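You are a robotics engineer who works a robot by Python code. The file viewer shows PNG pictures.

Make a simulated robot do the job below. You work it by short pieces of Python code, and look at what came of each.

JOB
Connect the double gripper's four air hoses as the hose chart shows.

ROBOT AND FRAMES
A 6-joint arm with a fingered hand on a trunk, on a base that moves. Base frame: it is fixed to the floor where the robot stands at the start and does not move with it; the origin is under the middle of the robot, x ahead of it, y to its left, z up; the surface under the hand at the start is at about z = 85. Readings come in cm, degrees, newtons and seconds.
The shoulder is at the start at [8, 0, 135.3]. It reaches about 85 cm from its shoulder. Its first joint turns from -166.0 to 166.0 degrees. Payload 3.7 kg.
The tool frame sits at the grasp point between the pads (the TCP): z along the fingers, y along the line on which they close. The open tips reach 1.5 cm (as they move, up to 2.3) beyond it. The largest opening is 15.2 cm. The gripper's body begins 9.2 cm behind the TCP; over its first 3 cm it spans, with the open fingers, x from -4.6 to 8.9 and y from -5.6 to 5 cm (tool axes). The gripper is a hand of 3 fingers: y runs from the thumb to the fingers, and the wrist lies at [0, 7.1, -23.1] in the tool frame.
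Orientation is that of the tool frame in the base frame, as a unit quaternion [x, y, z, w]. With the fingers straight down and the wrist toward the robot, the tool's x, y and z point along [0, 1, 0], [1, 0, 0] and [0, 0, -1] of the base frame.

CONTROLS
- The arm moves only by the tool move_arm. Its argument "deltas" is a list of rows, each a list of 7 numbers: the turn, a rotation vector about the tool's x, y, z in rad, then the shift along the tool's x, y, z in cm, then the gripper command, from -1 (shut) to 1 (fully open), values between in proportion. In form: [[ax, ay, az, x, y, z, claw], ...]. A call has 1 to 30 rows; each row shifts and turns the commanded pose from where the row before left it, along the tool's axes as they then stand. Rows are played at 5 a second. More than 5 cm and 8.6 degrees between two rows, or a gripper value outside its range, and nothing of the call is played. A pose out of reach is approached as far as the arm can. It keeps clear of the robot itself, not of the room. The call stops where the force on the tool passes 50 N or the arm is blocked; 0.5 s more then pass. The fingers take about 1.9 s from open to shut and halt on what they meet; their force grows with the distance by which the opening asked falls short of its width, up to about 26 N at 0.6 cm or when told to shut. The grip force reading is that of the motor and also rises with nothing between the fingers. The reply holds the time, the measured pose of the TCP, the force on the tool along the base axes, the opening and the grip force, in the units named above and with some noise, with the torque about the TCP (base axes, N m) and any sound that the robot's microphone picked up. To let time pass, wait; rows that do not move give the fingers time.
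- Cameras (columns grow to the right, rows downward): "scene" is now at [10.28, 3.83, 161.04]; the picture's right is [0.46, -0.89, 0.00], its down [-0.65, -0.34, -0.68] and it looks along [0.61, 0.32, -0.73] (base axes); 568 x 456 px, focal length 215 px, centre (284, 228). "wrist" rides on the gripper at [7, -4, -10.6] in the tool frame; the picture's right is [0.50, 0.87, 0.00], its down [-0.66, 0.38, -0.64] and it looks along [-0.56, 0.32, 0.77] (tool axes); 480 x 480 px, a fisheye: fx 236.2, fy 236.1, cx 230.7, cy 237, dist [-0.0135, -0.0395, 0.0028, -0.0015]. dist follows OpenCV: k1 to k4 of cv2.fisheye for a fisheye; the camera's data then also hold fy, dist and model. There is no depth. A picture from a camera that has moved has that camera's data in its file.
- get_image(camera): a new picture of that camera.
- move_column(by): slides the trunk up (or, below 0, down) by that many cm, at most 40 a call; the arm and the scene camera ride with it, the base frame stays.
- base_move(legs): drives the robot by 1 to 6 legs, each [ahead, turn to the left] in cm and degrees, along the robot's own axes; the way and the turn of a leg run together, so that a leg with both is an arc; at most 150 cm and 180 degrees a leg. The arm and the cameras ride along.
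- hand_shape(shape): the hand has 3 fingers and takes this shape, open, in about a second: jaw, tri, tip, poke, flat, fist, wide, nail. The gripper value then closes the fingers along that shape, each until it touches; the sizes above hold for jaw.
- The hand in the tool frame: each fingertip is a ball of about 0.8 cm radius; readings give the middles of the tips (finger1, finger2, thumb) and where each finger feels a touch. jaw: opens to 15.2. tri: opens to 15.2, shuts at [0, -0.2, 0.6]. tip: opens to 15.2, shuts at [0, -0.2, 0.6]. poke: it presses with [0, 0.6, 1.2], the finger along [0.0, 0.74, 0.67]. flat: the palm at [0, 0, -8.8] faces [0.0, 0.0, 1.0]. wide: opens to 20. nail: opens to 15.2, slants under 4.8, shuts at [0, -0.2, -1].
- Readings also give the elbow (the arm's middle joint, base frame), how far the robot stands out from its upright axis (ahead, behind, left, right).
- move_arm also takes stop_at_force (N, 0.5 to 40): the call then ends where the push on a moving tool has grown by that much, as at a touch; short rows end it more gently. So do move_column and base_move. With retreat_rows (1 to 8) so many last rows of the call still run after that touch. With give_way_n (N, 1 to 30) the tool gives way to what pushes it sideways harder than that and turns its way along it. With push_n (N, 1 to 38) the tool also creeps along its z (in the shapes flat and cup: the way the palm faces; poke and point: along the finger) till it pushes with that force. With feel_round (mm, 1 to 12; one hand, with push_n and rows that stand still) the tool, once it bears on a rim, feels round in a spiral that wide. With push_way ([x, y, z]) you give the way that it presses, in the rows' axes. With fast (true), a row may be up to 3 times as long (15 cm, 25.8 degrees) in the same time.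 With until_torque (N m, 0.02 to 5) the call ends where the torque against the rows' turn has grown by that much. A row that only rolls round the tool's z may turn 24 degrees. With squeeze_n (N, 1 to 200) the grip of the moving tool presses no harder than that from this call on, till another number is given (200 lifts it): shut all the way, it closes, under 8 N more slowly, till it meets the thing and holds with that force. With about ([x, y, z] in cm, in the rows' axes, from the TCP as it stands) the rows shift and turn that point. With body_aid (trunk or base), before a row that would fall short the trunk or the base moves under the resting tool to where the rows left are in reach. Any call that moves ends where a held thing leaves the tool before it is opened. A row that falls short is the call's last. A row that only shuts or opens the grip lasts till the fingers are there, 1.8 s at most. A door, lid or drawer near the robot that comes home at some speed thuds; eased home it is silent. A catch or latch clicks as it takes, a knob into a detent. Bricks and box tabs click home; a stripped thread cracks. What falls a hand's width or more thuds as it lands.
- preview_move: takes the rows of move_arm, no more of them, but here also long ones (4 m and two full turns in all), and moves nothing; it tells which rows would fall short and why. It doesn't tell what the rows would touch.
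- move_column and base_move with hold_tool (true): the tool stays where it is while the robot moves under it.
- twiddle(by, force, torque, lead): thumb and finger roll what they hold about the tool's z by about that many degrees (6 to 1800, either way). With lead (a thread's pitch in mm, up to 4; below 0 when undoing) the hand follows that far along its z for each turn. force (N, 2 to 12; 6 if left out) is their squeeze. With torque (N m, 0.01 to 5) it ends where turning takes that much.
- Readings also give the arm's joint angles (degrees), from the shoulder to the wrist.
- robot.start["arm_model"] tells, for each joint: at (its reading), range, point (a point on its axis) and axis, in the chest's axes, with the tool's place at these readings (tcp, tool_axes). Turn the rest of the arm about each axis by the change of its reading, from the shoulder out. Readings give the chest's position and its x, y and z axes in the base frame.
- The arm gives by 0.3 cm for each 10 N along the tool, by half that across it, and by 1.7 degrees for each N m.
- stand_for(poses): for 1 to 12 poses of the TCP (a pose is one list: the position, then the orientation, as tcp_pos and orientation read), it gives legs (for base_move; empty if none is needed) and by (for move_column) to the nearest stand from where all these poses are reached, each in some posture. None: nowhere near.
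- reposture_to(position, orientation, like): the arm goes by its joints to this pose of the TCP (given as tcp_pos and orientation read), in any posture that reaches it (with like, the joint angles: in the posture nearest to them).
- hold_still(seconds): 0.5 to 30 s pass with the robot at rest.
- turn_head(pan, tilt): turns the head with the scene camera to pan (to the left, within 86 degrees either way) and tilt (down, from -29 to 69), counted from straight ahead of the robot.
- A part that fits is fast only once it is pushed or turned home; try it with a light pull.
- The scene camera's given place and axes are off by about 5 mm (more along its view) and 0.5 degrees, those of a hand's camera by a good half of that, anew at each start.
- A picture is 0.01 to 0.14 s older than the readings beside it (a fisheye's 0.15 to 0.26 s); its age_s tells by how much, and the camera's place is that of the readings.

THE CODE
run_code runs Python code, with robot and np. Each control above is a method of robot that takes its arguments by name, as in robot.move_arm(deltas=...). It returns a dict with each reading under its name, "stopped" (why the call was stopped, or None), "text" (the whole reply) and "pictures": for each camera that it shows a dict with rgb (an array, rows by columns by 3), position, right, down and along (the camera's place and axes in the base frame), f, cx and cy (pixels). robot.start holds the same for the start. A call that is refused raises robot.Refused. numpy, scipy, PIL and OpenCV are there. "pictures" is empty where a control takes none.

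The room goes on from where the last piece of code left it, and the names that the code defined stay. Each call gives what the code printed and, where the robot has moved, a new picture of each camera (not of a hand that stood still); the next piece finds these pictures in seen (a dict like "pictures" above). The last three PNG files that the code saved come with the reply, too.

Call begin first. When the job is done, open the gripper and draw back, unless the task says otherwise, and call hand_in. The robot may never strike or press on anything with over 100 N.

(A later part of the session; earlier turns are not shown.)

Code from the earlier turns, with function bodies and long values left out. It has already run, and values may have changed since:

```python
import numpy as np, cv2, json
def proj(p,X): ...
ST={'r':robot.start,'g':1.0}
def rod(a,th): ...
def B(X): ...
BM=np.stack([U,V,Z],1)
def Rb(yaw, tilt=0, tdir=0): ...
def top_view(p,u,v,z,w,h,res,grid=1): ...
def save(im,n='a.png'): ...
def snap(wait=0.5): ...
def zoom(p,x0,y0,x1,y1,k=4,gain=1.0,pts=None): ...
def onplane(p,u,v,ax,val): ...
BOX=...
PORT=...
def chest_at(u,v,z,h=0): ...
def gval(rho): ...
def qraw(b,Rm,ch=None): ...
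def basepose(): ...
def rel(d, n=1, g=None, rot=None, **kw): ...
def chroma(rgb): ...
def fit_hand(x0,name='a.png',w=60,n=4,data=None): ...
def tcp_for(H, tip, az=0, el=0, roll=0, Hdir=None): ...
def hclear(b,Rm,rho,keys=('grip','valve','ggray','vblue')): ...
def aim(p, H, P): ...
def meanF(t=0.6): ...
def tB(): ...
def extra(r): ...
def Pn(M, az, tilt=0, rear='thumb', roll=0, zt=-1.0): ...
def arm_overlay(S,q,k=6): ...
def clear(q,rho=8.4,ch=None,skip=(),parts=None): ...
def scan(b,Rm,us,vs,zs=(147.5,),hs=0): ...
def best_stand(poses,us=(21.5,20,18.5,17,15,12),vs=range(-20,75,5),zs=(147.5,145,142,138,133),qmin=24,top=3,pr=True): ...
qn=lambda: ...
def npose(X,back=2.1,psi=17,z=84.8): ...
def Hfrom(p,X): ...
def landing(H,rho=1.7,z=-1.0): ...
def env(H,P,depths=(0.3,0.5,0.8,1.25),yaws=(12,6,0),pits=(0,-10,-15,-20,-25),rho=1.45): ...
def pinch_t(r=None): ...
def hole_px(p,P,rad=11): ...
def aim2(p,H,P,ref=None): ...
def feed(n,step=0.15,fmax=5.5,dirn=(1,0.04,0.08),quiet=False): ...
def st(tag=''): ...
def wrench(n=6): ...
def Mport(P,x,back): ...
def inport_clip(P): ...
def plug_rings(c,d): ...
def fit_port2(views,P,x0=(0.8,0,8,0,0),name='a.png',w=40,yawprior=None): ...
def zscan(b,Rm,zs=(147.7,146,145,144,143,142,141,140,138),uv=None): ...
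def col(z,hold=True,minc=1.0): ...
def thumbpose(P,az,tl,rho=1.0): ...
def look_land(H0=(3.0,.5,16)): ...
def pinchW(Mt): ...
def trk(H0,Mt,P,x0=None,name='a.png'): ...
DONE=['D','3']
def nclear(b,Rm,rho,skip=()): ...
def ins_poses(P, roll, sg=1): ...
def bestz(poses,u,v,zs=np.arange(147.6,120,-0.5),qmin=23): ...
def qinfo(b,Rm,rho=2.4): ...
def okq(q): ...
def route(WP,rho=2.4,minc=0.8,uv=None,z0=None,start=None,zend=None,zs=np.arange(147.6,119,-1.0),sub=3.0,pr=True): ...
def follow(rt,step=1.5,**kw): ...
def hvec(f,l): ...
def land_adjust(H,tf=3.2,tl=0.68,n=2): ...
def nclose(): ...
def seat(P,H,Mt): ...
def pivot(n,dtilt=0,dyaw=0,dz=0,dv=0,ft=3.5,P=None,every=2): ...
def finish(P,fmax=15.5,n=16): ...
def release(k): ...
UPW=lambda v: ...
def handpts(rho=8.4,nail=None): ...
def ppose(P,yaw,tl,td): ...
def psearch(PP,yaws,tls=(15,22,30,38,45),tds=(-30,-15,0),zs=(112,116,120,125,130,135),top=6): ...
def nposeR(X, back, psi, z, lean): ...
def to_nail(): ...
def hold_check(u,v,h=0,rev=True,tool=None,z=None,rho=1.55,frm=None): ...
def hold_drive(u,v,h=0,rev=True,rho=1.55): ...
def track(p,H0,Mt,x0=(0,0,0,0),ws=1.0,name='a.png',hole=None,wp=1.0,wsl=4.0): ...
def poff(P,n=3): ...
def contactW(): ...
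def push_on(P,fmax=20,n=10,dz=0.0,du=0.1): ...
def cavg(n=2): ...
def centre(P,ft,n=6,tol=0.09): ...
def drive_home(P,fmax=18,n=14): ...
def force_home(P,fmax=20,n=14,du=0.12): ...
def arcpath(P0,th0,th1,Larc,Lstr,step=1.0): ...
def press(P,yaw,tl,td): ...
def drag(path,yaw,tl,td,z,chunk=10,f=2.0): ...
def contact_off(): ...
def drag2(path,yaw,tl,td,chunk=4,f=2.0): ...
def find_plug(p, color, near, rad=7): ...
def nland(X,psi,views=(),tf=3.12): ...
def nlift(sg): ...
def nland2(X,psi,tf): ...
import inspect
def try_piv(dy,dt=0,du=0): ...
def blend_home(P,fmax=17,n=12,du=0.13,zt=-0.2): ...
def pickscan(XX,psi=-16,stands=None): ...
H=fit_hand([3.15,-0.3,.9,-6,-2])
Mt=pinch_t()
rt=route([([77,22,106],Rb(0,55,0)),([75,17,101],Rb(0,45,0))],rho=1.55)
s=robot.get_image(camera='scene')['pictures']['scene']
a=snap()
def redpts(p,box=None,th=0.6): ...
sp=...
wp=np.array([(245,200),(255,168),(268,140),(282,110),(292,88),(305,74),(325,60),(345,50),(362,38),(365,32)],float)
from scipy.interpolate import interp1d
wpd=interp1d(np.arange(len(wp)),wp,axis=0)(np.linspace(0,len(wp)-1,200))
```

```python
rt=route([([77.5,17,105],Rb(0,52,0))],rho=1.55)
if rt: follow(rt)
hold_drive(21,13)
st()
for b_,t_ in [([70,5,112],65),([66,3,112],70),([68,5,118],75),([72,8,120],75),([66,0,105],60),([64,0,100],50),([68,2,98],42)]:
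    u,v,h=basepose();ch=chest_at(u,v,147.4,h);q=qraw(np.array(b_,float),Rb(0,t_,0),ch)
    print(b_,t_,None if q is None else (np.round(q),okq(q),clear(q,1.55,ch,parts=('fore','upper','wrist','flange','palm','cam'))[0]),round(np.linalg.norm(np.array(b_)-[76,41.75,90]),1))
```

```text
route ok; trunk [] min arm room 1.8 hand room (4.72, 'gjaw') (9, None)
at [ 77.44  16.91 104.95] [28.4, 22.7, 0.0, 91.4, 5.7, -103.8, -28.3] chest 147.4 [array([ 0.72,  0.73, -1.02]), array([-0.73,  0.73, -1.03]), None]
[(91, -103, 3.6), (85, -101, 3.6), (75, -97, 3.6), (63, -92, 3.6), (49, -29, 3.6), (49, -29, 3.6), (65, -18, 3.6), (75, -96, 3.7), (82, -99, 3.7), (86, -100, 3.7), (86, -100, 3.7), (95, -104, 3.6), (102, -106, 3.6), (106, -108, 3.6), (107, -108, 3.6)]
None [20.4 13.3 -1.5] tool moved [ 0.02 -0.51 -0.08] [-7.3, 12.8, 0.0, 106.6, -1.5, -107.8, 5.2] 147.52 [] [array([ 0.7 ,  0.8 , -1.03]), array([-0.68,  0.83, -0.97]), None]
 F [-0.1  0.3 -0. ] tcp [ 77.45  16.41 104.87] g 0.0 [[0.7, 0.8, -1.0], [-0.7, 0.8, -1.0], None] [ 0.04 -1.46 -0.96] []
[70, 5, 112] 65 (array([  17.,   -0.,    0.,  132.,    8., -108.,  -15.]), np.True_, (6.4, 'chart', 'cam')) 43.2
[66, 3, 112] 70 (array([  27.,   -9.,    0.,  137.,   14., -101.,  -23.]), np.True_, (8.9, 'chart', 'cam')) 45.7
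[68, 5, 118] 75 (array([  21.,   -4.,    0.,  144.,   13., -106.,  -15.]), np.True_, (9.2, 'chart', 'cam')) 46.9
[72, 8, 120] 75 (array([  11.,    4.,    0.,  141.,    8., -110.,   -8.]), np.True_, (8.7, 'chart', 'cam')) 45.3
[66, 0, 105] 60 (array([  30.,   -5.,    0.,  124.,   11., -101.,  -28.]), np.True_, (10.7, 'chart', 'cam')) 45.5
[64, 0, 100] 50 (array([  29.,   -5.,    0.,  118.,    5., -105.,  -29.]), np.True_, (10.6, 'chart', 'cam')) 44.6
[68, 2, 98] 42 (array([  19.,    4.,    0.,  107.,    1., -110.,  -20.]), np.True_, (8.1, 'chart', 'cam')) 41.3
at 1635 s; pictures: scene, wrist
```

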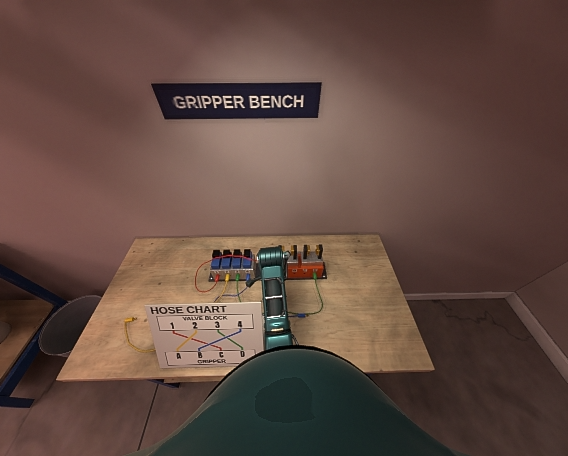

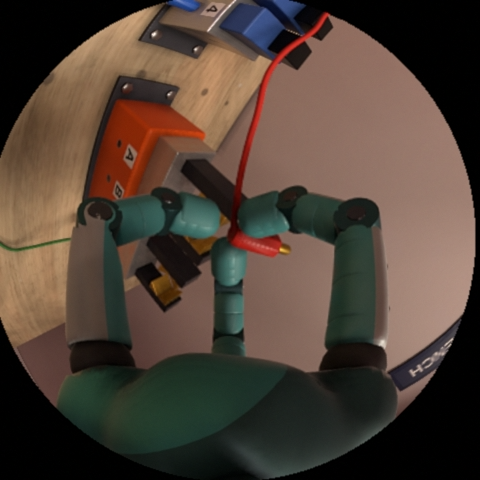

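```python
rt=route([([74,13,114],Rb(0,66,0)),([68,9,114],Rb(0,69,0)),([66,5,111],Rb(0,68,0))],rho=1.55)
if rt: follow(rt,step=1.0)
st();s=robot.get_image(camera='scene')['pictures']['scene']
save(zoom(s,160,220,360,340,4,1.3),'b.png')
```

```text
route ok; trunk [] min arm room 2.7 hand room (4.66, 'gjaw') (9, None)
at [ 65.92   5.26 111.06] [21.6, -10.3, 0.0, 137.4, 10.8, -100.6, -18.7] chest 147.52 [array([ 0.7 ,  0.81, -0.87]), array([-0.68,  0.73, -1.05]), None]
 F [0.  0.1 0. ] tcp [ 65.9    5.28 111.08] g 0.3 [[0.7, 0.8, -1.0], [-0.7, 0.8, -1.0], None] [ 0.04 -1.46 -0.96] []
at 1641 s; pictures: scene, wrist, b.png
```

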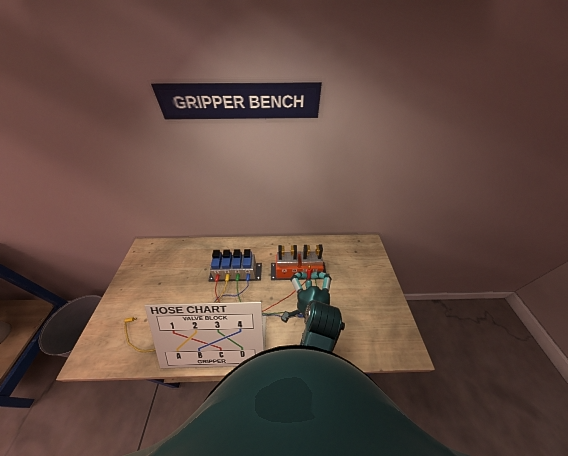

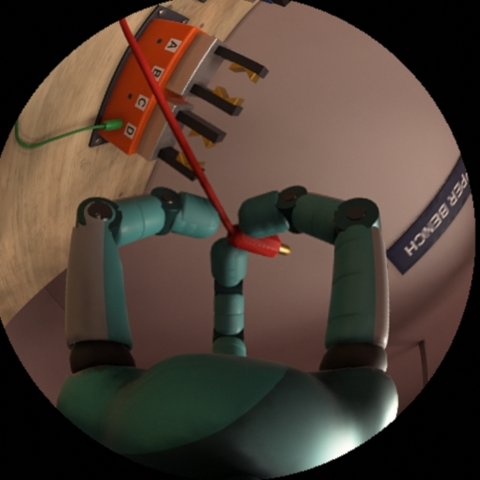

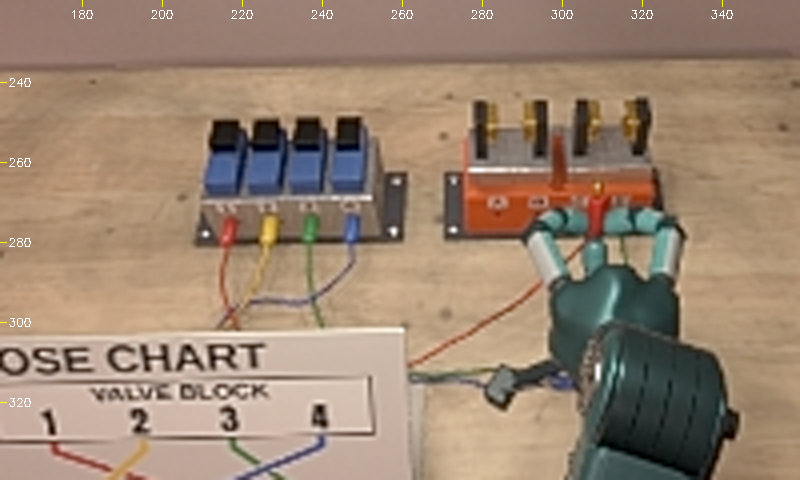

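```python
ST['roll']=-12;ST['P']=P=np.array(PORT['C'],float);print(P)
a=snap();H1=track(a,H,Mt)
u,v,h=basepose()
bz=bestz(ins_poses(P,-12,-1),u,v,qmin=28);print(bz)
for hy in (-9,-6,-3):
    b,Rm=tcp_for(H1,P+[-1.8,0,0],roll=-12,Hdir=(hy,-14));print(hy,b,hclear(b,Rm,1.55),nclear(b,Rm,1.55))
    b,Rm=tcp_for(H1,P+[0.3,0,0],roll=-12,Hdir=(hy,-14));print('   ',b,hclear(b,Rm,1.55),nclear(b,Rm,1.55))
b,Rm=tcp_for(H1,P+[-1.8,0,0],roll=-12,Hdir=(-5,-14))
rt=route([([71,9,102],Rb(0,48,0)),([73,12,95],Rb(0,32,0)),([73.5,b[1]+4,92],Rb(3,22,0)),([73.5,b[1]+1,91.5],BM@rod(np.array([1.,0,0]),np.radians(-8))@BM.T@Rb(4,18,0)),(b,Rm)],rho=1.55,zend=bz[0])
```

```text
[79.35  3.88 90.05]
dyaw, dpitch, slide, rise [ 7.59 -7.64 -0.   -0.23] H [  3.1    0.04   0.35   0.65 -11.38]
(147.6, 4.6, [29, 55, 51])
-9 [73.44  2.97 89.06] (2.37, 'grip', 16) (0.63, 'D', 13)
    [75.54  2.97 89.06] (0.39, 'grip', 15) (0.07, 'D', 13)
-6 [73.41  3.18 89.02] (2.63, 'grip', 16) (0.79, 'D', 13)
    [75.51  3.18 89.02] (0.64, 'grip', 15) (0.11, 'D', 13)
-3 [73.39  3.38 88.98] (2.88, 'grip', 16) (0.95, 'D', 13)
    [75.49  3.38 88.98] (0.87, 'grip', 16) (0.16, 'D', 13)
route ok; trunk [(0, 147.6)] min arm room 1.1 hand room (2.71, 'grip') (0.84, 'D')
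at 1642 s; pictures: scene, wrist, a.png
```

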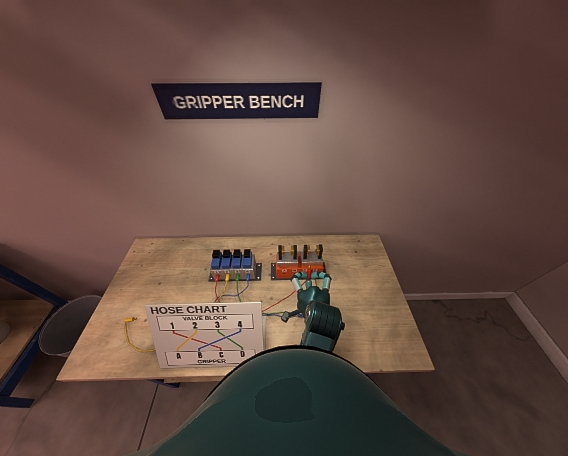

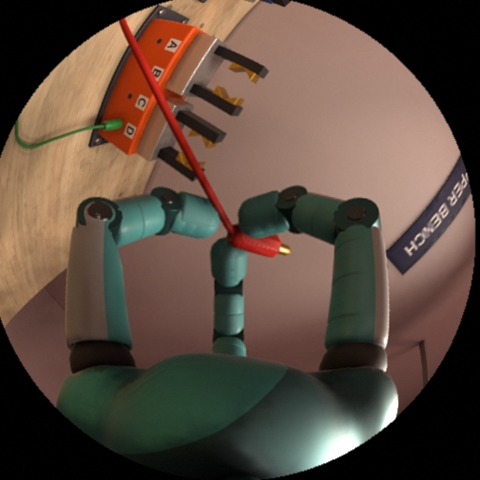

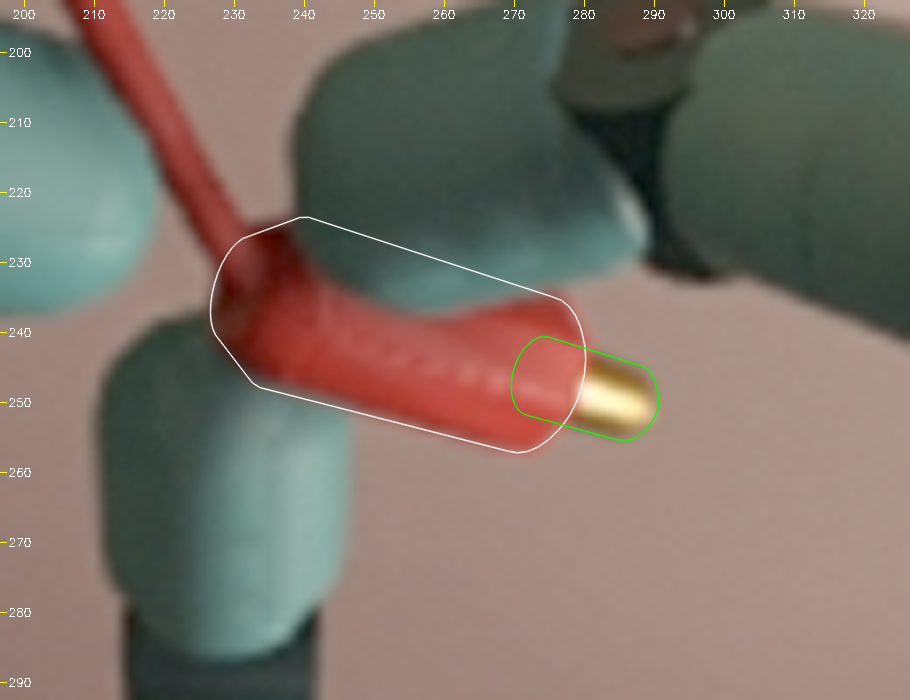

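```python
rt=route([([71,7,102],Rb(0,48,0)),([73,9,95],Rb(0,32,0)),([73.3,6.5,92],Rb(2,22,0)),([73.2,4.5,91.5],BM@rod(np.array([1.,0,0]),np.radians(-8))@BM.T@Rb(2,18,0))],rho=1.55)
follow(rt,stop_at_force=4);st()
H=fit_hand([3.1,-0.1,.5,-2,-10]);Mt=pinch_t();print(Mt)
```

```text
route ok; trunk [] min arm room 3.0 hand room (3.69, 'grip') (3.29, 'D')
at [73.18  4.55 91.4 ] [5.1, 26.9, 0.0, 63.5, -11.9, -111.5, -9.5] chest 147.52 [array([ 0.71,  0.81, -1.03]), array([-0.73,  0.76, -0.98]), None]
 F [0.1 0.1 0.1] tcp [73.15  4.53 91.42] g 0.1 [[0.7, 0.8, -0.9], [-0.7, 0.8, -1.0], None] [ 0.04 -1.46 -0.96] []
shoulder f,l,u, yaw, pitch [  3.14   0.     0.17  -0.55 -15.34] | contacts behind shoulder [2.47 2.48] off axis [ 0.05 -0.03  0.18] tip [ 4.34 -0.01 -0.16] thumb None
[-0.01  0.82 -1.  ]
at 1654 s; pictures: scene, wrist, a.png
```

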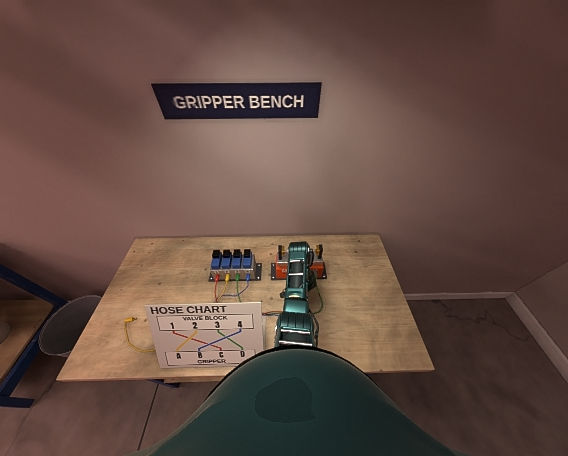

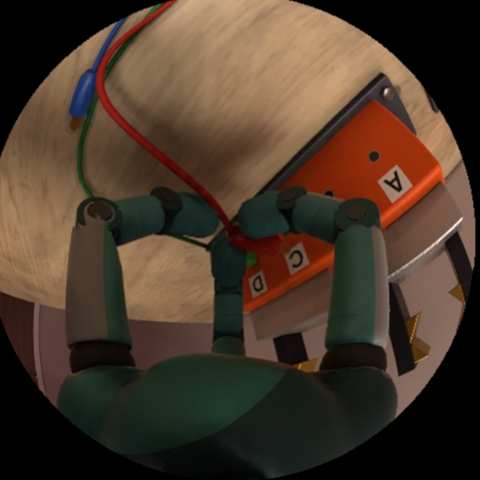

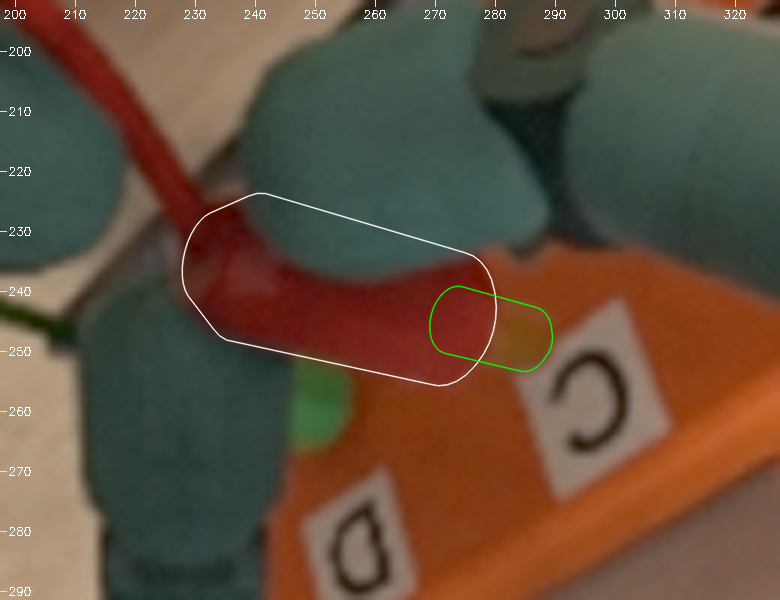

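```python
b,Rm=tcp_for(H,P+[-1.8,0,0],roll=-12,Hdir=(-1,-17));print(b,hclear(b,Rm,1.55),nclear(b,Rm,1.55))
b2,Rm2=tcp_for(H,P+[1.25,0,0],roll=-12,Hdir=(-1,-17));print(b2,hclear(b2,Rm2,1.45),nclear(b2,Rm2,1.45))
rt=route([(b,Rm)],rho=1.55);follow(rt,stop_at_force=4);st()
a=snap();H1=track(a,H,Mt,hole=P)
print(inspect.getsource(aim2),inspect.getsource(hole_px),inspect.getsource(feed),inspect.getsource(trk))
```

```text
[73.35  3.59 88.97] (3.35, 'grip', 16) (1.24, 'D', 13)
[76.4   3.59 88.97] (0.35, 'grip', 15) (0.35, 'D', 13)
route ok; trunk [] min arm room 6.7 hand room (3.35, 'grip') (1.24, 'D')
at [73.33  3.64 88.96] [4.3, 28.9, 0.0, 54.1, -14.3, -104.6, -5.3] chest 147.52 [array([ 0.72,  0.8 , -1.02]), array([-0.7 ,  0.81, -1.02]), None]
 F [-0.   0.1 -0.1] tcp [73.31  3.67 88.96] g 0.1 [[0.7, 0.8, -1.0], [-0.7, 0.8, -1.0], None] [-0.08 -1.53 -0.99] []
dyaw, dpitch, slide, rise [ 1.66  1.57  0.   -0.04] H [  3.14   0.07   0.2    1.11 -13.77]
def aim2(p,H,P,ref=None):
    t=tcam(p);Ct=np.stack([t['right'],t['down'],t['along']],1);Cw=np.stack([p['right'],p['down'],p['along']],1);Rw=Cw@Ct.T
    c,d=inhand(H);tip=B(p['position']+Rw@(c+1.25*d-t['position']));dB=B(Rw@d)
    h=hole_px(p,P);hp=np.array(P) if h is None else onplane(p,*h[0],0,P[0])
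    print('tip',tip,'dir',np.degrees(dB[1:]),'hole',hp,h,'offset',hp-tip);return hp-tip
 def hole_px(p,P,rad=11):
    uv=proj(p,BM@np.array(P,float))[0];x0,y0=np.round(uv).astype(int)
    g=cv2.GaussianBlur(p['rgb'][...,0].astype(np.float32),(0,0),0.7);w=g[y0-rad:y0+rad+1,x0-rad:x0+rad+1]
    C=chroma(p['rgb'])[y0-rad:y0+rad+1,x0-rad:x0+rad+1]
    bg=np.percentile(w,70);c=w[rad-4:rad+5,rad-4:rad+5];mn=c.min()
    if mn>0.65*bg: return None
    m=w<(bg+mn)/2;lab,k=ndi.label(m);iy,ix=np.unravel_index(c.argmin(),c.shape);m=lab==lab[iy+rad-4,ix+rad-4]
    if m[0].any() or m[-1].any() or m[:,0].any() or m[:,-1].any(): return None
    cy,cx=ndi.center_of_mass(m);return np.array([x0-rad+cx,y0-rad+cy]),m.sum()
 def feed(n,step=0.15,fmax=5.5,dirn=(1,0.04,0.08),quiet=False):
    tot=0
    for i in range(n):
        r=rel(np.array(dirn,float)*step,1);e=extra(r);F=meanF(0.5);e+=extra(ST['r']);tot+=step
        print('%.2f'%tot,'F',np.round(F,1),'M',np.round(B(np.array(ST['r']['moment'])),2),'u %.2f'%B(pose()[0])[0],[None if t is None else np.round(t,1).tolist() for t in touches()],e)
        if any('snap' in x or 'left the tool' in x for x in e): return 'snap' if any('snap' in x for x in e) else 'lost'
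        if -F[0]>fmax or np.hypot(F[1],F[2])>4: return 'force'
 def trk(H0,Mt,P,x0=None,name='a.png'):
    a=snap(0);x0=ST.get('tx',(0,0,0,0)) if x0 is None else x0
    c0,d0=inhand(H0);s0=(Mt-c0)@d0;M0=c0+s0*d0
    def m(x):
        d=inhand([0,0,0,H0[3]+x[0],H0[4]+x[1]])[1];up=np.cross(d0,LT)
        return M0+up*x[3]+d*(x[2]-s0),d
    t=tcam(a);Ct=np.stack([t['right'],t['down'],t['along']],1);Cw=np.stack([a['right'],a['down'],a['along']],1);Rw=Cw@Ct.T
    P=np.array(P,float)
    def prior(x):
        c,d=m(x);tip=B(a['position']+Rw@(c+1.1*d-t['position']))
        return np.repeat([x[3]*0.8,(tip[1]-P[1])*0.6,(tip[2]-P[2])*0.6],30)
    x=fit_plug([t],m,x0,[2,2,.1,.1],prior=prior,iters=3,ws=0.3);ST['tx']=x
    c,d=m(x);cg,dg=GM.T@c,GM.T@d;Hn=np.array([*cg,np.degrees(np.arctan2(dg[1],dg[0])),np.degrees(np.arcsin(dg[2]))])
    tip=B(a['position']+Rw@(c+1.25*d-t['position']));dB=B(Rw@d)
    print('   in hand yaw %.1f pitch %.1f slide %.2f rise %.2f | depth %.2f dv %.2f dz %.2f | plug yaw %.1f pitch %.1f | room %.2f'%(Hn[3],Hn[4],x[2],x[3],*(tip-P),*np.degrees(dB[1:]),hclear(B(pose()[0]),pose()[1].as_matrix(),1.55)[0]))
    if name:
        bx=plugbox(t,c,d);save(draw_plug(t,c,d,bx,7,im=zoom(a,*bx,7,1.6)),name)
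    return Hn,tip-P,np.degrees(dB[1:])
at 1657 s; pictures: scene, wrist, a.png
```

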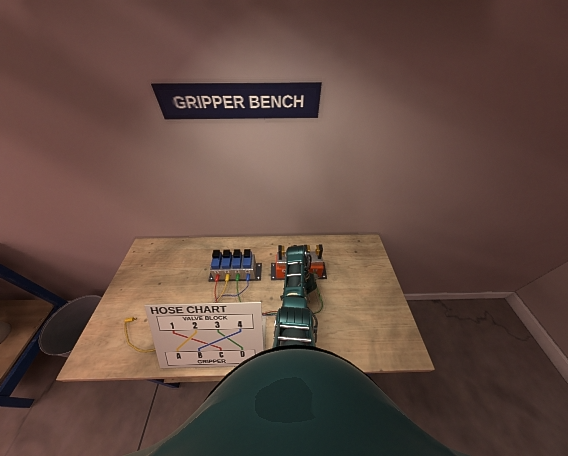

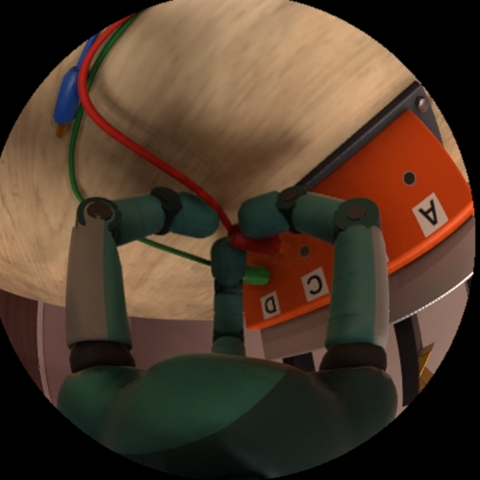

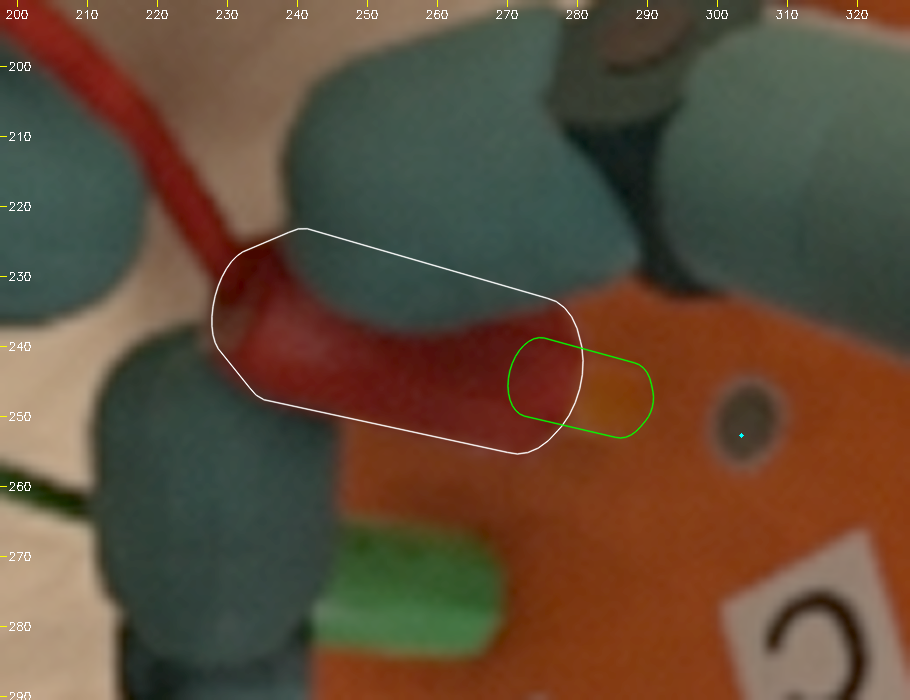

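```python
H=0.5*(H+H1)
seat(P,H,Mt)
print(poff(P),cavg()[1]-P)
```

```text
dyaw, dpitch, slide, rise [ 0.65  1.49  0.01 -0.04] H [  3.15   0.07   0.2    0.94 -13.07]
tip [77.49  4.06 90.12] dir [2.91 3.7 ] hole [79.35  3.98 89.96] (array([304.04, 250.94]), np.int64(82)) offset [ 1.86 -0.07 -0.16]
dyaw, dpitch, slide, rise [-0.07  0.39  0.01 -0.02] H [  3.15   0.04   0.17   0.22 -14.17]
tip [78.66  3.79 89.99] dir [1.98 2.8 ] hole [79.35  3.88 90.03] (array([295.53, 249.65]), np.int64(92)) offset [0.69 0.09 0.04]
 F [ 0.4 -0.2 -0.2] tcp [74.94  3.47 88.77] g 0.0 [[0.7, 0.8, -1.0], [-0.7, 0.8, -1.0], None] [-0.08 -1.53 -0.99] []
0.15 F [-0.  -0.2  0.3] M [ 0.01 -0.    0.  ] u 75.17 [[0.7, 0.8, -1.0], [-0.7, 0.8, -0.9], None] []
0.30 F [ 0.1 -0.3 -0. ] M [-0.04  0.02 -0.04] u 75.36 [[0.6, 0.8, -1.0], [-0.7, 0.7, -1.0], None] []
0.45 F [-1.   0.1  0. ] M [ 0.01 -0.   -0.03] u 75.41 [[0.7, 0.7, -0.9], [-0.7, 0.8, -1.0], None] []
0.60 F [-1.8 -0.5  0.2] M [-0.   -0.01  0.04] u 75.59 [[0.7, 0.8, -1.1], [-0.7, 0.7, -0.9], None] []
0.75 F [-3.5 -0.2 -0.6] M [-0.01 -0.02  0.  ] u 75.59 [[0.7, 0.8, -1.0], [-0.7, 0.7, -1.0], None] []
force
   in hand yaw 0.6 pitch -14.2 slide -0.06 rise -0.10 | depth 0.42 dv 0.07 dz -0.09 | plug yaw 2.3 pitch 2.7 | room 1.14
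[-3.26 -0.04  0.05] [-3.28 -0.06 -0.01]
at 1669 s; pictures: scene, wrist, a.png
```

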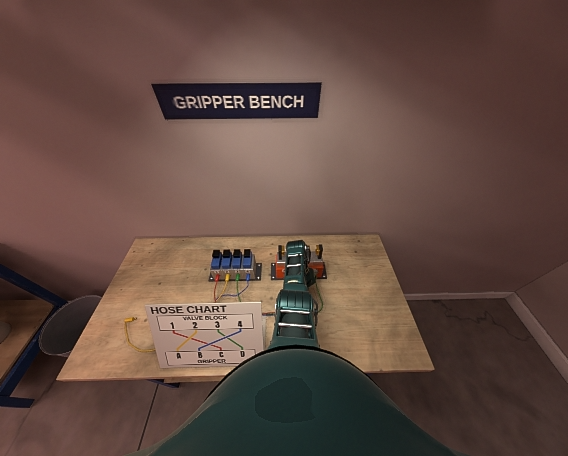

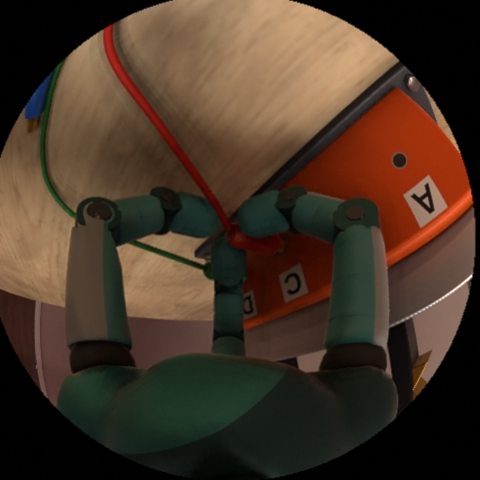

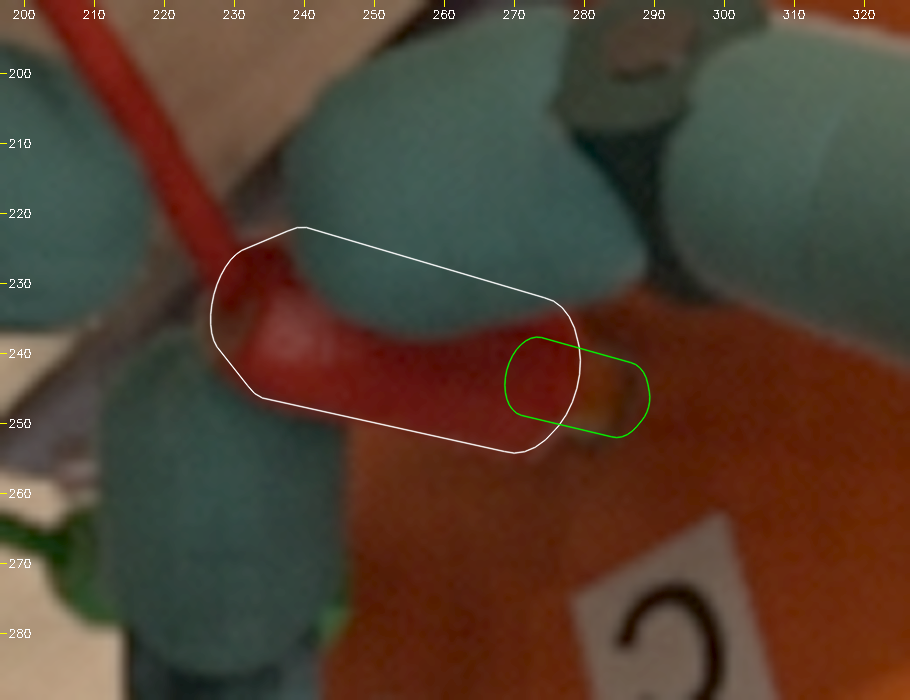

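```python
rel([0,0,0],4,g=gval(1.15),squeeze_n=12);st('tight');print(cavg()[1]-P)
ok=blend_home(P,fmax=16,zt=-0.12)
ST['trk']=trk(H,Mt,P)
```

```text
tight F [-3.7 -0.1 -0.2] tcp [75.63  3.6  88.94] g 4.1 [[0.8, 0.7, -0.9], [-0.7, 0.8, -0.9], None] [-0.05 -0.85 -1.12] []
[-3.29 -0.1  -0.2 ]
b 0 F [-0.8 -0.  -0.2] contact [-3.29  0.01 -0.23] ['stopped in row 1: the held thing left the tool; the commanded pose is now the measured one']
   in hand yaw -1.5 pitch -15.1 slide 0.00 rise -0.20 | depth 0.52 dv -0.05 dz -0.19 | plug yaw 0.1 pitch 2.2 | room 1.06
at 1675 s; pictures: scene, wrist, a.png
```

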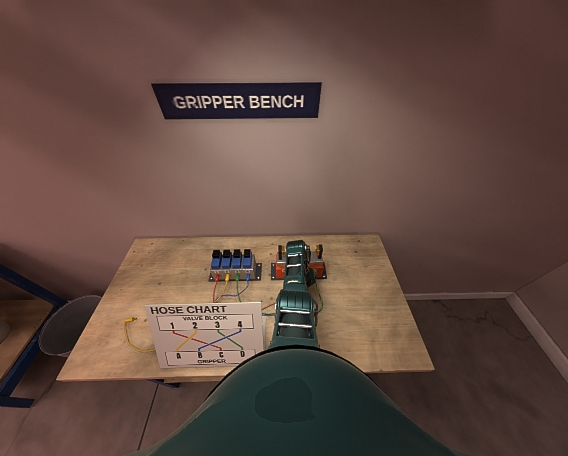

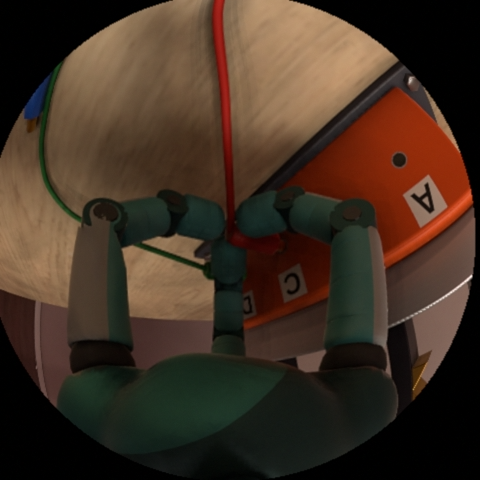

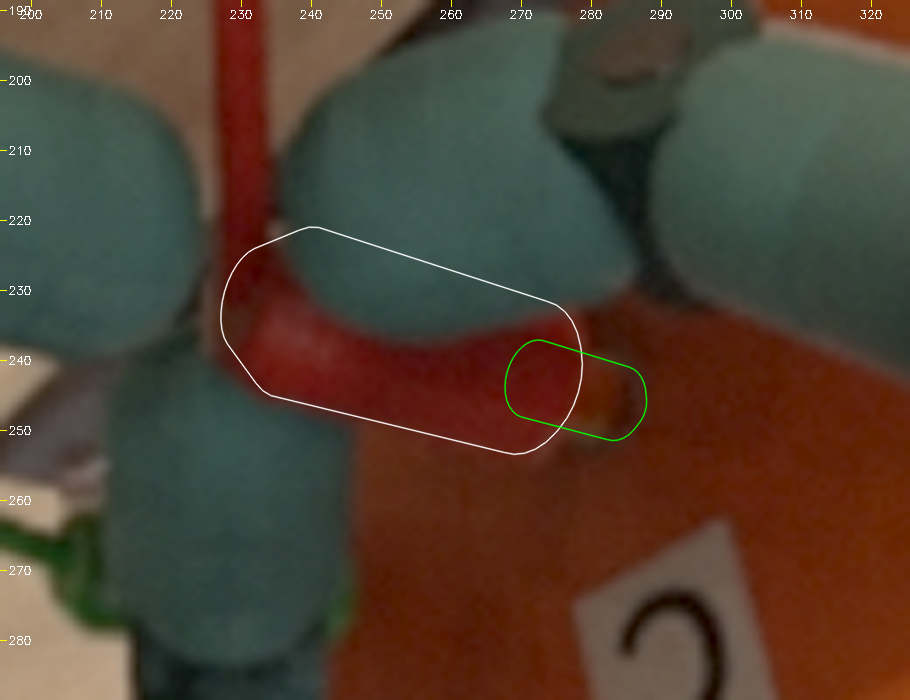

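```python
st();st()
ok=blend_home(P,fmax=16,zt=-0.17)
ST['trk']=trk(H,Mt,P)
```

```text
F [-0.1 -0.1 -0.2] tcp [75.66  3.68 88.88] g 0.0 [[0.7, 0.7, -0.8], [-0.7, 0.6, -0.8], None] [-0.08 -1.13 -0.96] []
 F [-0.4 -0.1 -0.4] tcp [75.67  3.68 88.87] g 0.0 [[0.7, 0.7, -0.8], [-0.7, 0.7, -0.8], None] [-0.08 -1.13 -0.96] []
b 0 F [-3.   0.5 -0.9] contact [-3.21 -0.01 -0.25] []
b 1 F [-4.6 -0.1 -1.4] contact [-3.12  0.01 -0.19] []
b 2 F [-4.   0.4 -1.1] contact [-2.93 -0.06 -0.26] []
b 3 F [-3.9 -0.2 -1.1] contact [-2.9   0.01 -0.25] []
b 4 F [-6.  -0.  -1.5] contact [-2.86 -0.05 -0.2 ] []
b 5 F [-7.1  0.1 -1.4] contact [-2.84 -0.04 -0.22] []
b 6 F [-8.1 -0.5 -1. ] contact [-2.78 -0.03 -0.26] []
b 7 F [-9.7 -1.1 -1.5] contact [-2.72  0.05 -0.25] []
b 8 F [-10.7  -0.   -1.3] contact [-2.61 -0.05 -0.18] []
b 9 F [-12.7  -0.9  -1.7] contact [-2.58 -0.03 -0.19] []
b 10 F [-13.5  -0.3  -1.2] contact [-2.7  -0.15 -0.26] []
b 11 F [-10.   -1.2  -1.4] contact [-2.3   0.08 -0.21] ['heard: snap']
SNAP
   in hand yaw 0.5 pitch -11.9 slide -0.16 rise -0.07 | depth 1.31 dv 0.23 dz 0.02 | plug yaw 2.6 pitch 4.6 | room 0.09
at 1695 s; pictures: scene, wrist, a.png
```

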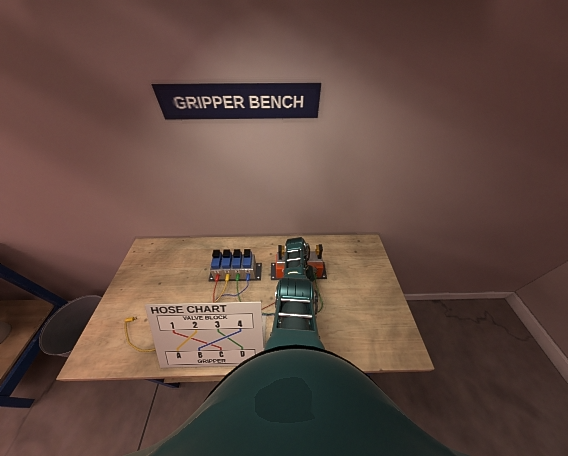

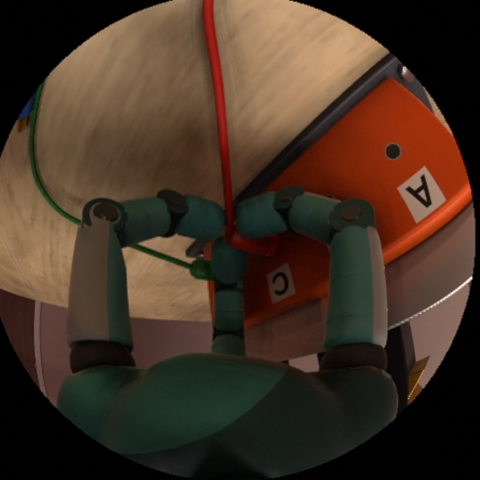

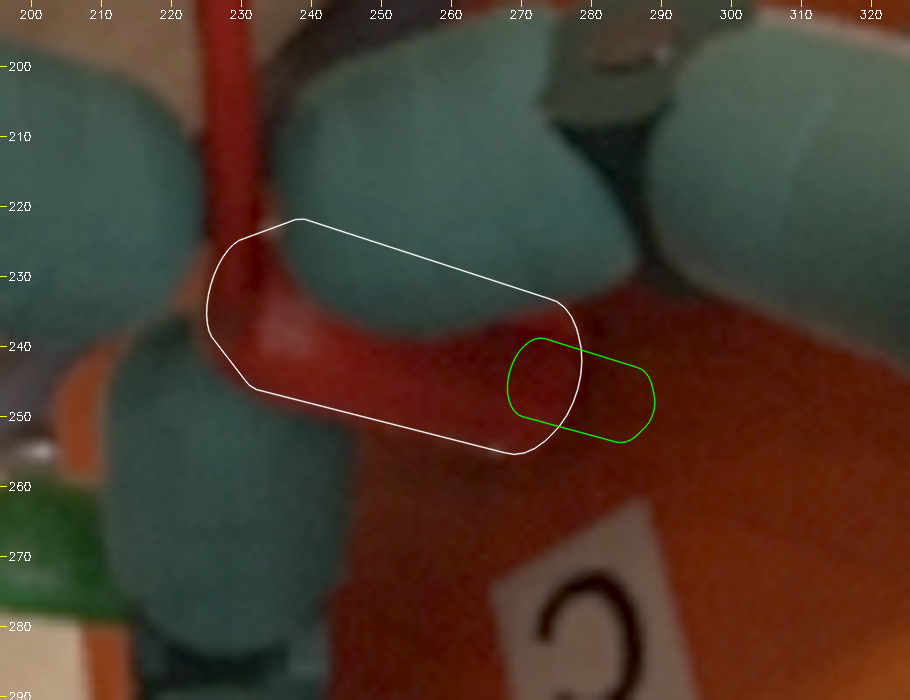

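```python
release('C')
print(DONE)
```

```text
0 F [-9.5 -2.  -0.4] tcp [76.62  3.74 88.9 ] g 0.1 [[0.5, 0.7, -0.8], [-0.6, 0.6, -0.8], None] [-0.08 -1.13 -0.96] []
1 F [-7.6 -1.3 -1.7] tcp [76.61  3.75 88.95] g 0.1 [[0.6, 0.8, -0.8], [-0.6, 0.7, -0.8], None] [-0.08 -1.13 -0.96] []
2 F [-4.  -1.8 -1.8] tcp [76.71  3.66 88.97] g 0.0 [[0.7, 0.6, -0.8], [-0.6, 0.7, -0.7], None] [-0.08 -1.13 -0.96] []
3 F [-2.7 -0.3 -1.9] tcp [76.7   3.65 89.  ] g 0.0 [[0.7, 0.7, -0.7], [-0.6, 0.7, -0.8], None] [-0.08 -1.13 -0.96] []
4 F [ 1.5 -1.3 -2. ] tcp [76.62  3.72 88.98] g 0.1 [[0.8, 0.7, -0.8], [-0.6, 0.7, -0.7], None] [-0.08 -1.13 -0.96] []
5 F [ 3.7 -0.6 -1.3] tcp [76.62  3.71 88.98] g 0.0 [[0.8, 0.8, -0.8], [-0.6, 0.7, -0.8], None] [-0.08 -1.13 -0.96] []
open F [ 2.5 -0.3 -1.3] tcp [76.47  3.74 88.88] g 0.0 [[0.7, 0.7, -1.2], [-0.8, 0.8, -1.1], None] [-0.02 -1.95 -1.01] []
up F [-0.1 -0.4  0.2] tcp [75.18  4.16 91.78] g 0.1 [None, None, None] [ 0.02 -2.47 -0.98] []
[3.3, 31.7, 0.0, 55.3, -14.2, -108.6, -5.3]
['D', '3', '4', '2', '1', 'C']
at 1708 s; pictures: scene, wrist, a.png
```

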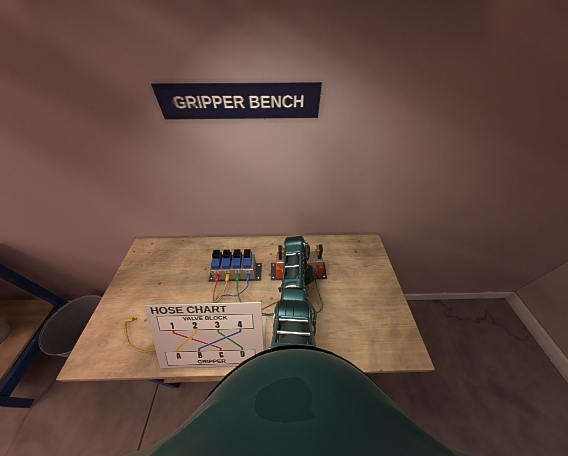

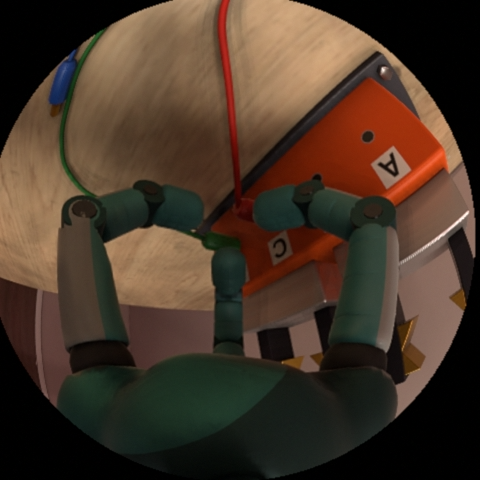

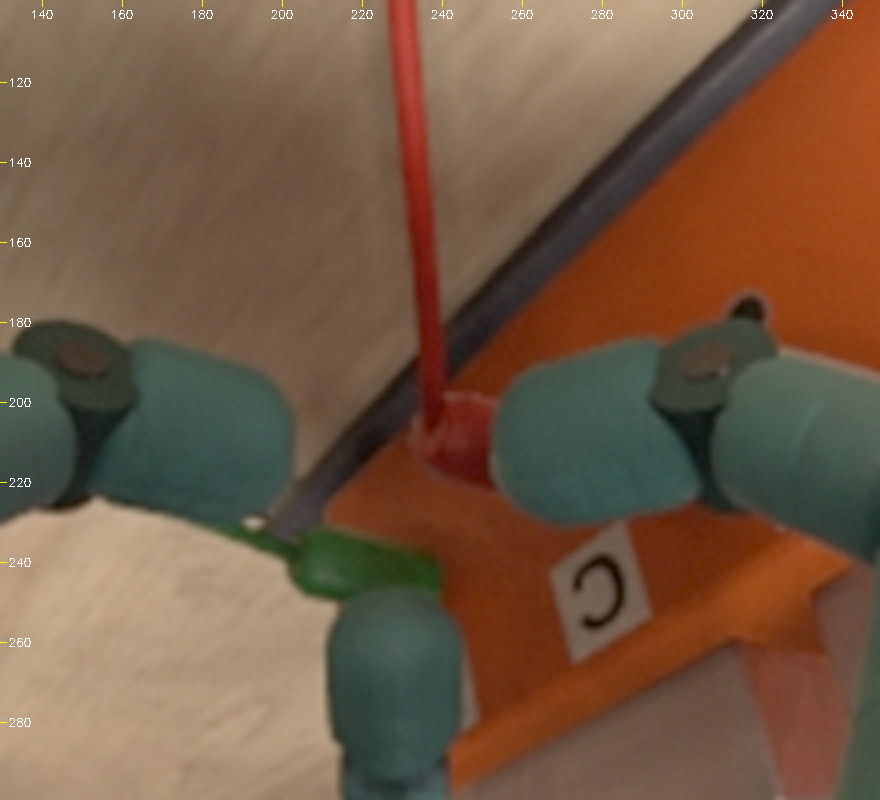

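```python
rt=route([([73,2,94],Rb(0,28,0)),([70,-2,94],Rb(0,30,0))],rho=2.4)
if rt: follow(rt)
a=snap();save(top_view(a,68,8,85.4,36,30,26,2),'a.png')
```

```text
route ok; trunk [] min arm room 5.5 hand room (1.42, 'grip') (2.23, 'C')
at [70.04 -1.82 93.95] [21.2, 16.4, 0.0, 85.3, -3.8, -111.1, -23.9] chest 147.48 [None, None, None]
at 1711 s; pictures: scene, wrist, a.png
```

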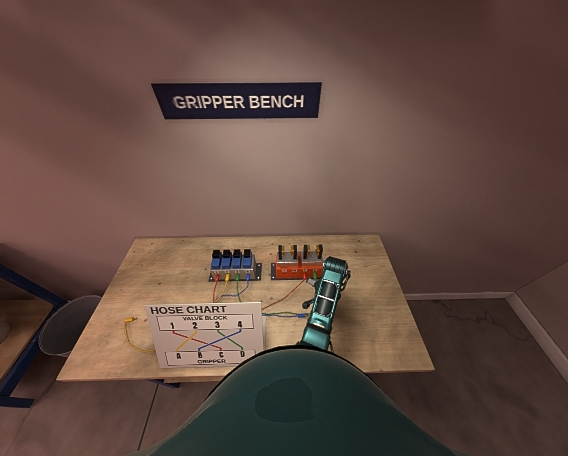

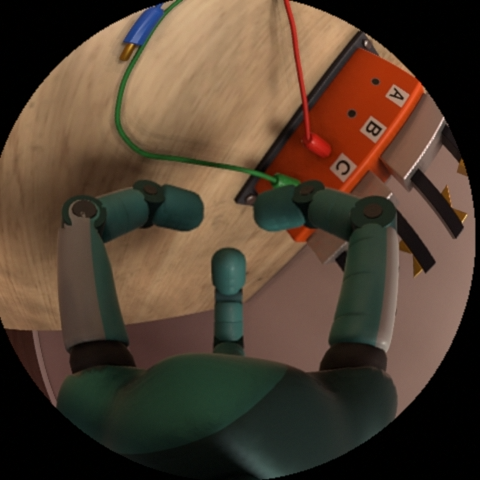

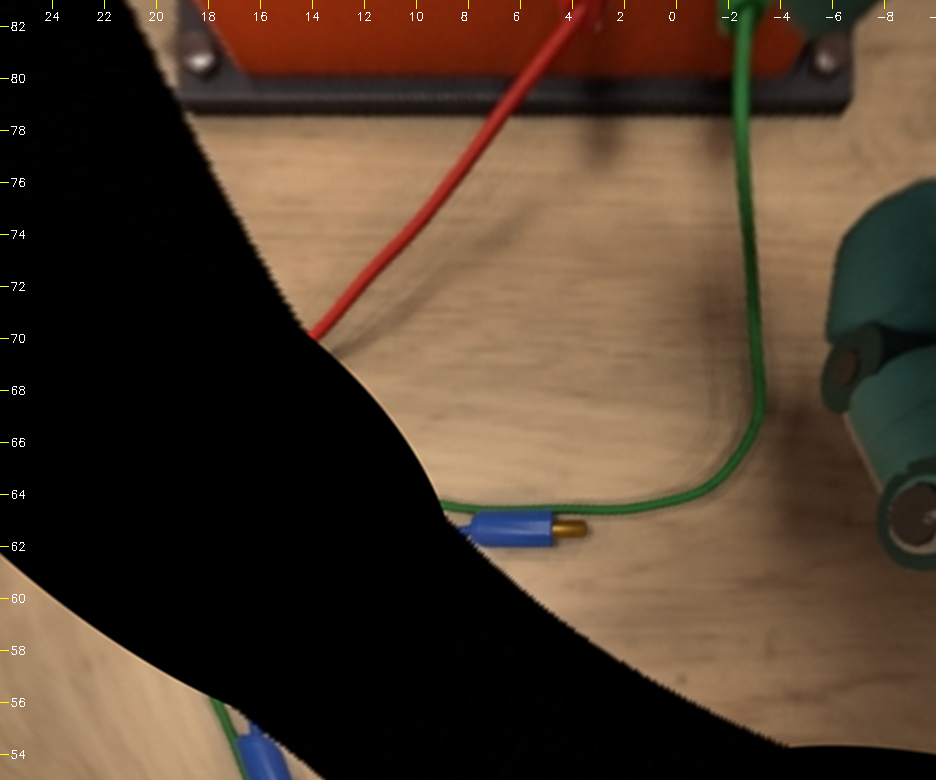

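```python
rt=route([([64,2,93],Rb(20,32,0)),([61,6,92],Rb(45,30,0))],rho=2.4)
if rt: follow(rt)
a=snap();save(top_view(a,62,14,85.4,36,30,26,2),'a.png')
```

```text
route ok; trunk [] min arm room 7.9 hand room (7.38, 'grip') (6.8, 'D')
at [61.12  5.91 92.03] [3.1, -7.2, 0.0, 107.7, -27.6, -97.8, -46.3] chest 147.48 [None, None, None]
at 1714 s; pictures: scene, wrist, a.png
```

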